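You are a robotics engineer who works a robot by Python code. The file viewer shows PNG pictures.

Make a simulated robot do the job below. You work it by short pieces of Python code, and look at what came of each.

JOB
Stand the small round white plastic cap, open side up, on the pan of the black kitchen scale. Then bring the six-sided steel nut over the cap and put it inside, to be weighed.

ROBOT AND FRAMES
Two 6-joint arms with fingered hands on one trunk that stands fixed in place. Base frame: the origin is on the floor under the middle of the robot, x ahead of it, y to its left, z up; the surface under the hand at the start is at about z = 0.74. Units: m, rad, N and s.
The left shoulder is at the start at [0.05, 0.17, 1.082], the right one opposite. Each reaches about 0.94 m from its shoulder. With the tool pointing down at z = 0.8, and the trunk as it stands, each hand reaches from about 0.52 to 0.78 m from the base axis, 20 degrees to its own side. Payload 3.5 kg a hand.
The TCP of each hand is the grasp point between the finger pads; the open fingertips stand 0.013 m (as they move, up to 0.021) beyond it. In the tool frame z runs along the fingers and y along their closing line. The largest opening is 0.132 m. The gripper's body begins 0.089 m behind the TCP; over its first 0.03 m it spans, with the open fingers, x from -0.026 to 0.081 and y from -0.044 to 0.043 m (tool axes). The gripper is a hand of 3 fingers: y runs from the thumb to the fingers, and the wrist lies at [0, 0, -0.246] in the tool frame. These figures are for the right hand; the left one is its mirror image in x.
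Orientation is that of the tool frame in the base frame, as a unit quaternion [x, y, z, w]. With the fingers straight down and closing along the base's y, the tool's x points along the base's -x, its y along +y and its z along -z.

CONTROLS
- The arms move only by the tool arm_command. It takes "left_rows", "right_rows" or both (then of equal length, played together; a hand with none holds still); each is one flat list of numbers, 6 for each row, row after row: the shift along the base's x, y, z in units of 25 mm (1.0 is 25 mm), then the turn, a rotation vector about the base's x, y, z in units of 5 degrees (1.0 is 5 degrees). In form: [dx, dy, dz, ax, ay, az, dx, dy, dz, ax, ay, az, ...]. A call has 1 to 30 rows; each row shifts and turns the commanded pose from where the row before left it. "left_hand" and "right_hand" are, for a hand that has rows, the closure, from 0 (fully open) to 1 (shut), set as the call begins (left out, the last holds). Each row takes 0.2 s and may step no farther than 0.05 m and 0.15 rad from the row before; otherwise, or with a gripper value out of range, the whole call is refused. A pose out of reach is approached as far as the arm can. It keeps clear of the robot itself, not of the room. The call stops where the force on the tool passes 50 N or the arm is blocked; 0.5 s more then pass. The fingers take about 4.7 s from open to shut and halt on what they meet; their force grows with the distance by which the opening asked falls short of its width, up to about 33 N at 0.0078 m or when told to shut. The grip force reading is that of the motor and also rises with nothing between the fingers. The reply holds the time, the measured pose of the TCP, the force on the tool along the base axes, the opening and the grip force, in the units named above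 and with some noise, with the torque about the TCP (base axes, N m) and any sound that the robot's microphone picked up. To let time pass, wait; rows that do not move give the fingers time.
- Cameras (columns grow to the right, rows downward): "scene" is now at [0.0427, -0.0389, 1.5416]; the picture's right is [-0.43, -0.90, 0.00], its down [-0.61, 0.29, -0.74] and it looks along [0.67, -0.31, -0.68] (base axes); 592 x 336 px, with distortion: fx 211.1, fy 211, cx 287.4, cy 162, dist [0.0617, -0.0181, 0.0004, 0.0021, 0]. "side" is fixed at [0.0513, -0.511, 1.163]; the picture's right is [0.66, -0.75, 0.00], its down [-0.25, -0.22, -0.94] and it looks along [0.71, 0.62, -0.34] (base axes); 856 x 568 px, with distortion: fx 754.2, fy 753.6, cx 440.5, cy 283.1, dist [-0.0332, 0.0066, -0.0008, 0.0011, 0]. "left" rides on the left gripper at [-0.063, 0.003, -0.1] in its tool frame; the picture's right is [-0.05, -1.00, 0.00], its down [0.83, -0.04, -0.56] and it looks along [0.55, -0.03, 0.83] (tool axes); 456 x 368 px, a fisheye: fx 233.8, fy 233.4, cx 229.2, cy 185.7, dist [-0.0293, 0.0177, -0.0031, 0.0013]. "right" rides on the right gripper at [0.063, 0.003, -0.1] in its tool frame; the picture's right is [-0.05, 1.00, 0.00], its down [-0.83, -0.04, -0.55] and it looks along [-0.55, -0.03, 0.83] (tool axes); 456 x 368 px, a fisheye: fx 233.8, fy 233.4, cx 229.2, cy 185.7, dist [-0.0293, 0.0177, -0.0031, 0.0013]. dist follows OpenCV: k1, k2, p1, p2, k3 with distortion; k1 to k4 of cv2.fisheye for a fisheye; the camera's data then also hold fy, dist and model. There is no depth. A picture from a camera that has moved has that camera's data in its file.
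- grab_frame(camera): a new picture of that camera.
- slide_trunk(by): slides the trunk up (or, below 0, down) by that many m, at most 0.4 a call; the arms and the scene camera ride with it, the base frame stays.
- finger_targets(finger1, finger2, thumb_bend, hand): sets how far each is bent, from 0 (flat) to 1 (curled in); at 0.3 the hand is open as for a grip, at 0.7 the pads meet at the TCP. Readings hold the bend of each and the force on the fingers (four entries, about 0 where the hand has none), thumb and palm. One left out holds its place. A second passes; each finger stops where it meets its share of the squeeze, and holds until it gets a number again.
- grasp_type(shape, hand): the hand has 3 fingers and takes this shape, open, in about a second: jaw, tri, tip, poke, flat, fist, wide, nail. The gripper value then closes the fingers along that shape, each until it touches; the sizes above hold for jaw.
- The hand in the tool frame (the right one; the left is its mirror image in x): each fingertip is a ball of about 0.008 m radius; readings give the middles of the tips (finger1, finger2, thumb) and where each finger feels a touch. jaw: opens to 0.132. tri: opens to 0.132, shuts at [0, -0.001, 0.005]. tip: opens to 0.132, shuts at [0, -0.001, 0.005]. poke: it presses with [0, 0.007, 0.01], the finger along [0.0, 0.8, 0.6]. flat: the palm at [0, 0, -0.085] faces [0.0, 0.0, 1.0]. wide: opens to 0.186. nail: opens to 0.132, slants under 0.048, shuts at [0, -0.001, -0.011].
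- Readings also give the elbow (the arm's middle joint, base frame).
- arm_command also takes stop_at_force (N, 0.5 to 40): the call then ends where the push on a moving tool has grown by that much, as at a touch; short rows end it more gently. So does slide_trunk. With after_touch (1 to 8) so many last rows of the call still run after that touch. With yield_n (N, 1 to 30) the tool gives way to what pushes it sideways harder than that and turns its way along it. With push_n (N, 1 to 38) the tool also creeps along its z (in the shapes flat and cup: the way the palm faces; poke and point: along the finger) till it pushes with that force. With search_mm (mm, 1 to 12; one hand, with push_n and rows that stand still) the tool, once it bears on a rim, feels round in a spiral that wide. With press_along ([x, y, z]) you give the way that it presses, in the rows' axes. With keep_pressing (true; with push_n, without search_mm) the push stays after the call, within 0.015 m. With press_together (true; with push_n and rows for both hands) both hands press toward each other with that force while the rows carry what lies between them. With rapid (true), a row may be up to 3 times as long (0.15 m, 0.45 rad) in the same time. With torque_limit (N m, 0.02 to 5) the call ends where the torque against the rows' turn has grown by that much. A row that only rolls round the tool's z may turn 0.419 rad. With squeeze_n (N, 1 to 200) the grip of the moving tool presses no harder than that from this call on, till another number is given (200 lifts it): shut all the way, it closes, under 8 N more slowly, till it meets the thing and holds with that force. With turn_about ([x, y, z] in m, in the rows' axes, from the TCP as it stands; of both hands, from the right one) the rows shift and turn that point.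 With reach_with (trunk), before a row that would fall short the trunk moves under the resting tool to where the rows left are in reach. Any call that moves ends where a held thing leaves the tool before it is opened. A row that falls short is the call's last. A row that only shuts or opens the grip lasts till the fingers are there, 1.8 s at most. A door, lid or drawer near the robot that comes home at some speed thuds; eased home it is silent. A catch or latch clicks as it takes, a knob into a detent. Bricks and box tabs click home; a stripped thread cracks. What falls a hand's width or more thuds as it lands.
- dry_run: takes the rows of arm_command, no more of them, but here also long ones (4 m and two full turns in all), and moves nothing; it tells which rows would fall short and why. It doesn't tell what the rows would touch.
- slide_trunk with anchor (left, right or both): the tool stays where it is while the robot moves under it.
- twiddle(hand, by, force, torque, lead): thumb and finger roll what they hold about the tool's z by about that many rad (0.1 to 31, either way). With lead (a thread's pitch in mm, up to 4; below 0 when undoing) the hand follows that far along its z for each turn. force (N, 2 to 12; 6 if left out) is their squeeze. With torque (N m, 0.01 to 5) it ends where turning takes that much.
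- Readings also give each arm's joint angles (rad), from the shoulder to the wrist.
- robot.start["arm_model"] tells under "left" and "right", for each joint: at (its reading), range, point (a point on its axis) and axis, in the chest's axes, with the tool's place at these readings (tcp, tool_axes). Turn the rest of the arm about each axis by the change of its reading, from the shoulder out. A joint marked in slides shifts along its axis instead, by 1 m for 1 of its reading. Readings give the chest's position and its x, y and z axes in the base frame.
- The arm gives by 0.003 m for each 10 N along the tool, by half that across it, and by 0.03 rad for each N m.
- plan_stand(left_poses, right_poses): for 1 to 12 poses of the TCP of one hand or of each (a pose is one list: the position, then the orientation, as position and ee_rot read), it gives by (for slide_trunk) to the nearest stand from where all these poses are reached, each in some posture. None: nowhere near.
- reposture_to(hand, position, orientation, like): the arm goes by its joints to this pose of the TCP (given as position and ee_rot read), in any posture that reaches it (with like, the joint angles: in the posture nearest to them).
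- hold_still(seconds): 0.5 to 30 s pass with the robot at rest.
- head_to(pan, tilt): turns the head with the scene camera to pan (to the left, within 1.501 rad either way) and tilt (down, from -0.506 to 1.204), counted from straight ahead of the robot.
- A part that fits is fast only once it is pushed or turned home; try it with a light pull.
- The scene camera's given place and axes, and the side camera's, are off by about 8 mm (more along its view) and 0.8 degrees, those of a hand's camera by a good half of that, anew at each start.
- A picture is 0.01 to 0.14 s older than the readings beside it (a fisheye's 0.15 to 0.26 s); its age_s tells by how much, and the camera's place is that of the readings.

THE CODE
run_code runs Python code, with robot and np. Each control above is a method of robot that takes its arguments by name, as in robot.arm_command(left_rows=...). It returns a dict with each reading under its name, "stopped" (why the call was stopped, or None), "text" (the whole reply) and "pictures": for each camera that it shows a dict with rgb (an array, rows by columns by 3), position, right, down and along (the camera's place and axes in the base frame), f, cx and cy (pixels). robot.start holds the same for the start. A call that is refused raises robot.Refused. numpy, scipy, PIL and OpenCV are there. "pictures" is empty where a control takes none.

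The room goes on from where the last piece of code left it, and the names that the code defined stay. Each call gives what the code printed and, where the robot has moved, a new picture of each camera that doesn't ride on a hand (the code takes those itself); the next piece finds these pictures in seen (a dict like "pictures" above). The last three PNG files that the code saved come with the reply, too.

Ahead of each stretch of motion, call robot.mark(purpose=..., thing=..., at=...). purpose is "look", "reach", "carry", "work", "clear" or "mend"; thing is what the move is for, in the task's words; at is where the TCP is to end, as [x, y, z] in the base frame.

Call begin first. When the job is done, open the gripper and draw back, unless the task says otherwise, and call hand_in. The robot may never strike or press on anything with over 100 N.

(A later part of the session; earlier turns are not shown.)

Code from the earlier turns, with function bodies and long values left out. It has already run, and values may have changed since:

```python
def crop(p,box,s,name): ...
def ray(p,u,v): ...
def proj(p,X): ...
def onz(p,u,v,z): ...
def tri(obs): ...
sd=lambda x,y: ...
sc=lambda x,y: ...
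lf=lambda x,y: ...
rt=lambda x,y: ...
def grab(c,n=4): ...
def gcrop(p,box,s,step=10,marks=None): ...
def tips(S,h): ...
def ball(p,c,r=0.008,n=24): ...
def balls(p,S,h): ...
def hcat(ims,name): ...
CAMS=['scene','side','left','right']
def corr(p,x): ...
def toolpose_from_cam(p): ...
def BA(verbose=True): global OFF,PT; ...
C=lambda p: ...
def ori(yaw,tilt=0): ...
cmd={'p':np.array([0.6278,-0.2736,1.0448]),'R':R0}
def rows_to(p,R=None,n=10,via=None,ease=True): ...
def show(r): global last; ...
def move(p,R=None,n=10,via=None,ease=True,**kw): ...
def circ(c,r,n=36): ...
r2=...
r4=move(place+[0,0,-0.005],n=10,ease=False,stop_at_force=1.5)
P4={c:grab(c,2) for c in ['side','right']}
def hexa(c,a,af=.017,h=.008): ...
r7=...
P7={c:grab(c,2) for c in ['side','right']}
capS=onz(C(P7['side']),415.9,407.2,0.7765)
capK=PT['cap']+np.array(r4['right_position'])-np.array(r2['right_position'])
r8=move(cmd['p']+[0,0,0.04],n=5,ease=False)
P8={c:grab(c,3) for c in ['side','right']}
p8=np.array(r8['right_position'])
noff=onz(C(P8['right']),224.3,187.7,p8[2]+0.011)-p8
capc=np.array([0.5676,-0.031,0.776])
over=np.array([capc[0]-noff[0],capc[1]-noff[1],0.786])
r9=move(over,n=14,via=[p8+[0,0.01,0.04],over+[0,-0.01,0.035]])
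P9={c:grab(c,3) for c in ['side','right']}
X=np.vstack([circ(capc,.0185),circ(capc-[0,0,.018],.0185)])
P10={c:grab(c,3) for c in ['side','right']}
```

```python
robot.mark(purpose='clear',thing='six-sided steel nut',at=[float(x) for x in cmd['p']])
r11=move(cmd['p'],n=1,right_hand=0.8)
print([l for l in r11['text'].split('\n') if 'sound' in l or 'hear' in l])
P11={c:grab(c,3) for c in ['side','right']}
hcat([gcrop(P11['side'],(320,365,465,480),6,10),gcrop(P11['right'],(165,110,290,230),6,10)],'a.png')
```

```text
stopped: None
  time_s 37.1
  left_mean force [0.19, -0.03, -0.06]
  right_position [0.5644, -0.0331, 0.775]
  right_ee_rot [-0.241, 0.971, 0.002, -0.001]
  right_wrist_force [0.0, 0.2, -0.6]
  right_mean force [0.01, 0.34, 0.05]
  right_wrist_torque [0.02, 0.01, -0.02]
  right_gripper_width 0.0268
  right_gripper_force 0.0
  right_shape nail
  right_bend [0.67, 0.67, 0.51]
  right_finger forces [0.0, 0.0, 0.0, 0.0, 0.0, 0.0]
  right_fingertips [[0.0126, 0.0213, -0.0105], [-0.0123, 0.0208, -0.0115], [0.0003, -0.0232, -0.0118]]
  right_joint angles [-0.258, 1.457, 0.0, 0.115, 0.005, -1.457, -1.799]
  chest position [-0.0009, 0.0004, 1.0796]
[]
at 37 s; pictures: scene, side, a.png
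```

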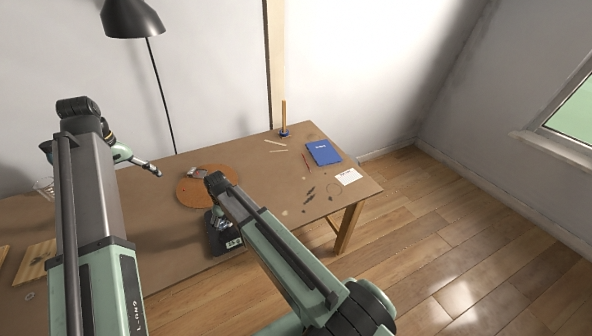

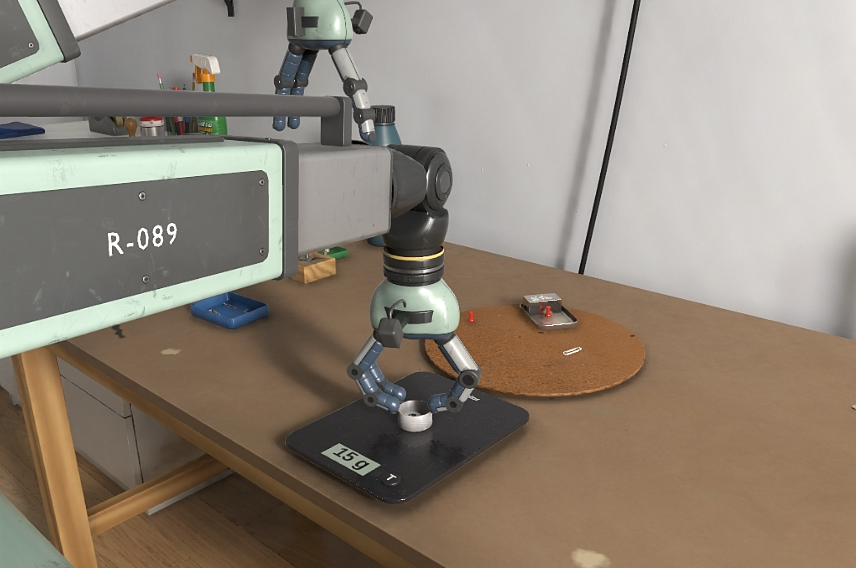

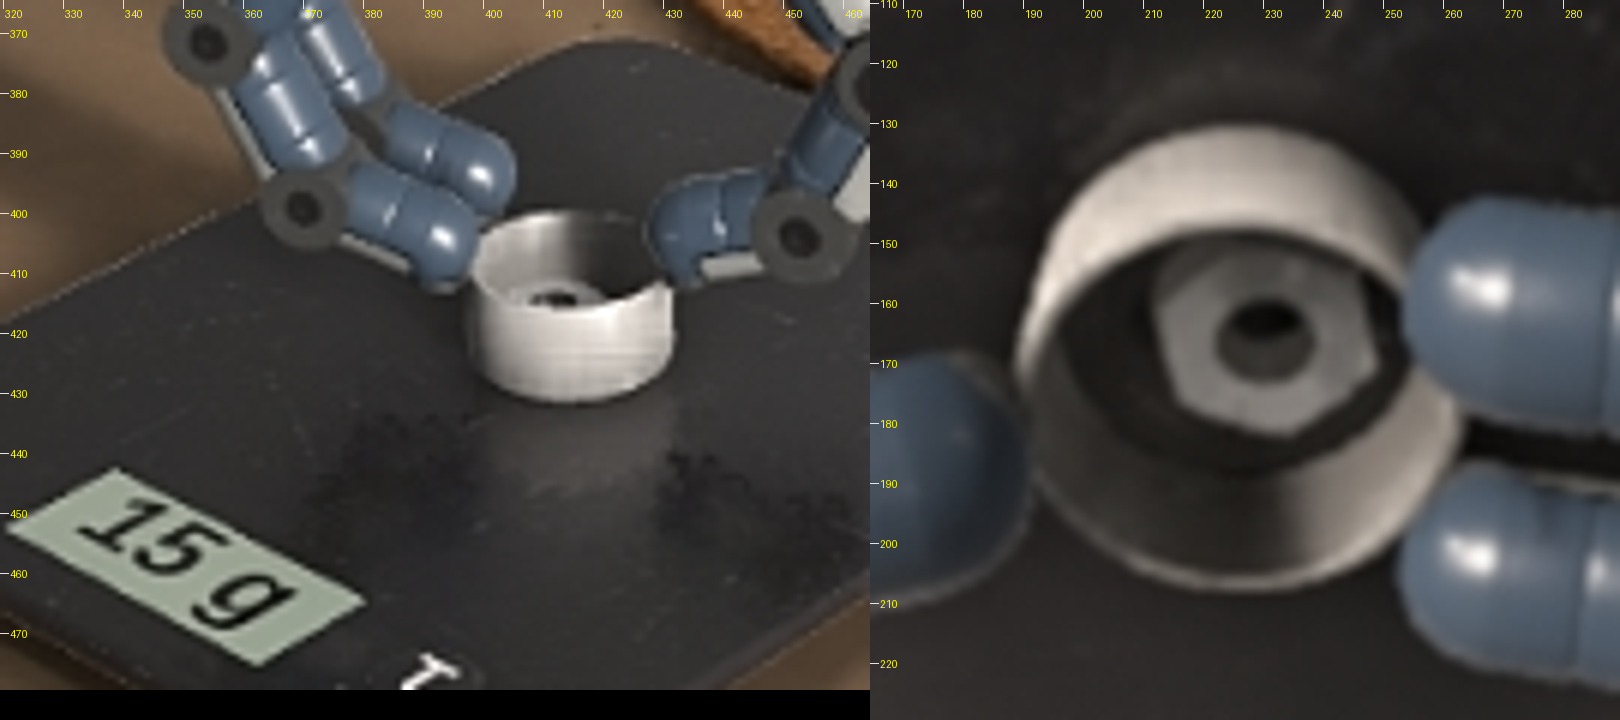

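```python
dz=np.array([10,18,24,27,27,25,22,18,13,9,5,2])*1e-3
dy=-np.array([0,0,1,5,10,15,18,18,15,10,6,2])*1e-3
end=cmd['p']+[0,dy.sum(),dz.sum()]
robot.mark(purpose='clear',thing='cap with the nut on the scale',at=[float(x) for x in end])
rows=np.zeros((12,6));rows[:,1]=dy/.025;rows[:,2]=dz/.025
r12=robot.arm_command(right_rows=[float(x) for x in rows.ravel()],right_hand=0.1);show(r12)
P12={c:grab(c,3) for c in CAMS}
hcat([gcrop(P12['side'],(300,365,480,490),4,20),gcrop(P12['right'],(200,20,400,160),4,20)],'a.png')
gcrop(P12['left'],(240,0,456,200),4,20).save('b.png')
```

```text
stopped: None
  time_s 39.9
  right_position [0.5669, -0.1319, 0.974]
  right_ee_rot [-0.241, 0.971, 0.002, 0.0]
  right_wrist_force [0.6, 0.5, 0.4]
  right_wrist_torque [-0.01, 0.01, 0.01]
  right_gripper_width 0.1181
  right_gripper_force 0.1
  right_shape nail
  right_bend [0.34, 0.34, 0.34]
  right_finger forces [0.0, 0.0, 0.0, 0.0, 0.0, 0.0]
  right_fingertips [[0.0128, 0.0669, 0.0045], [-0.0117, 0.0666, 0.0052], [0.0002, -0.0688, 0.0044]]
  right_joint angles [-0.072, 1.833, 0.0, 0.115, 0.005, -1.833, -1.986]
  chest position [-0.0009, 0.0003, 1.0796]
at 40 s; pictures: scene, side, a.png, b.png
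```

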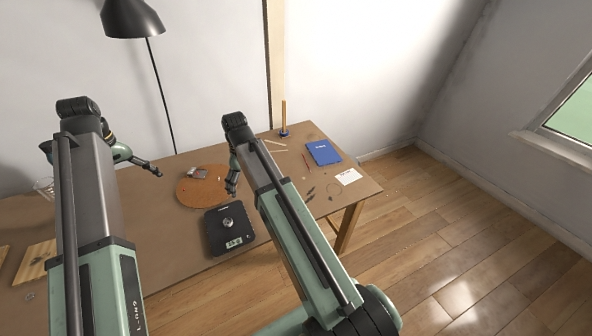

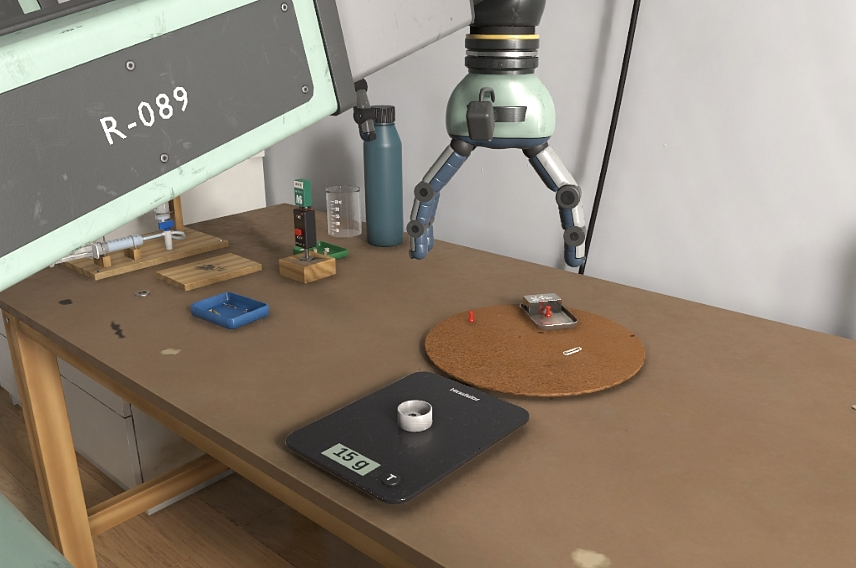

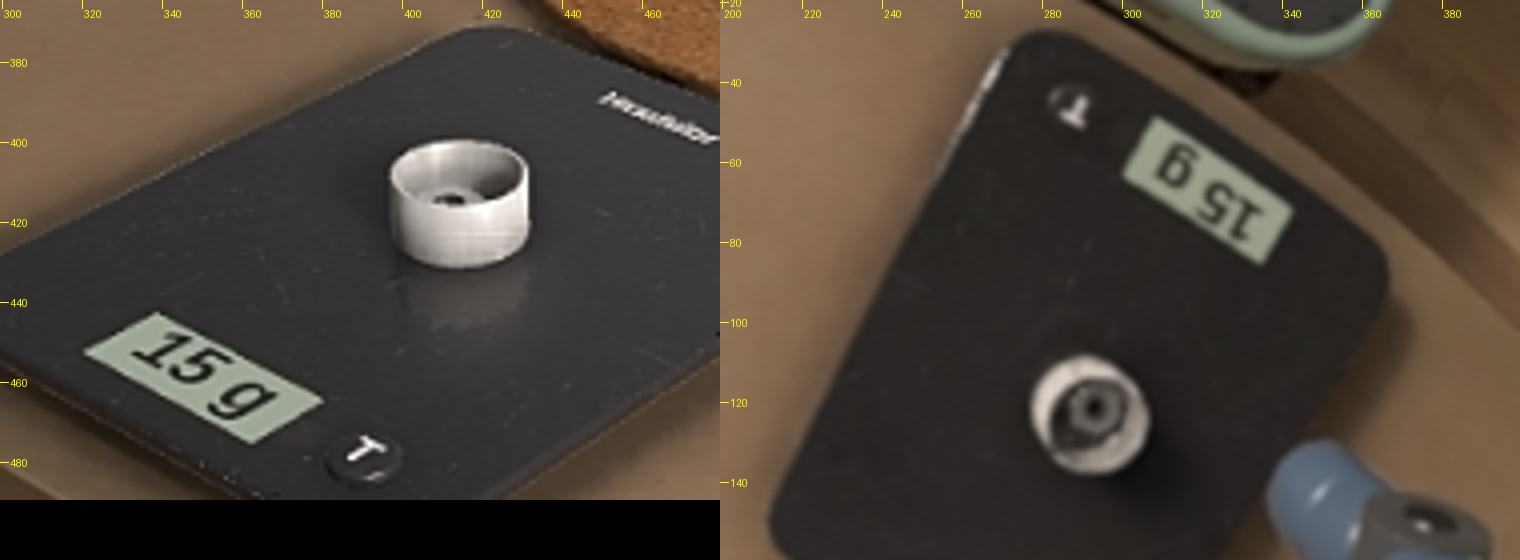

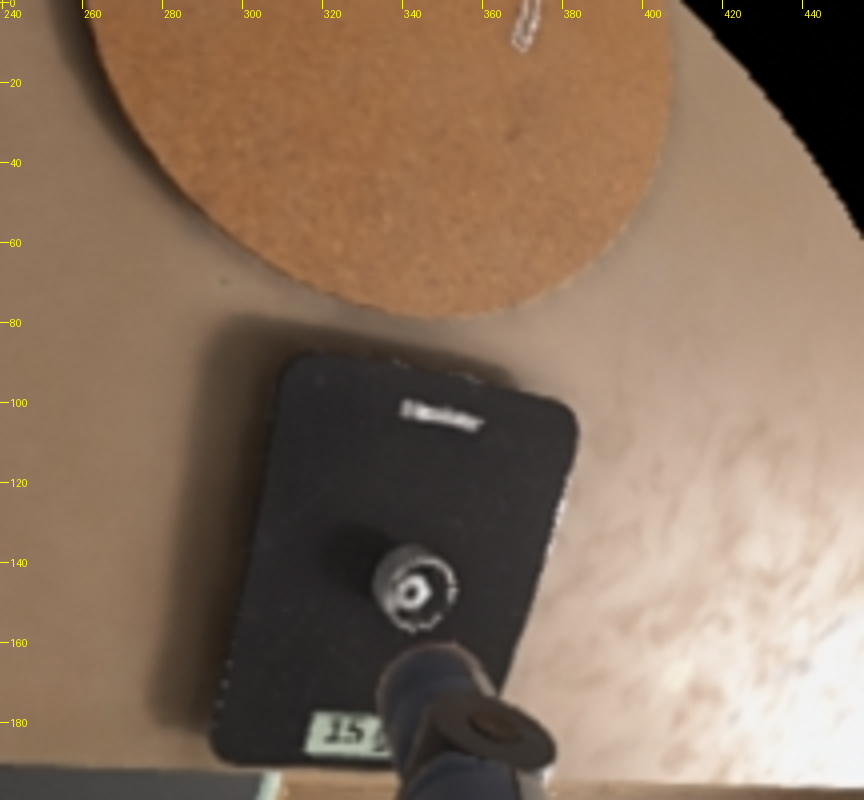

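Request:
hand_in()

```text
Handed in.
```

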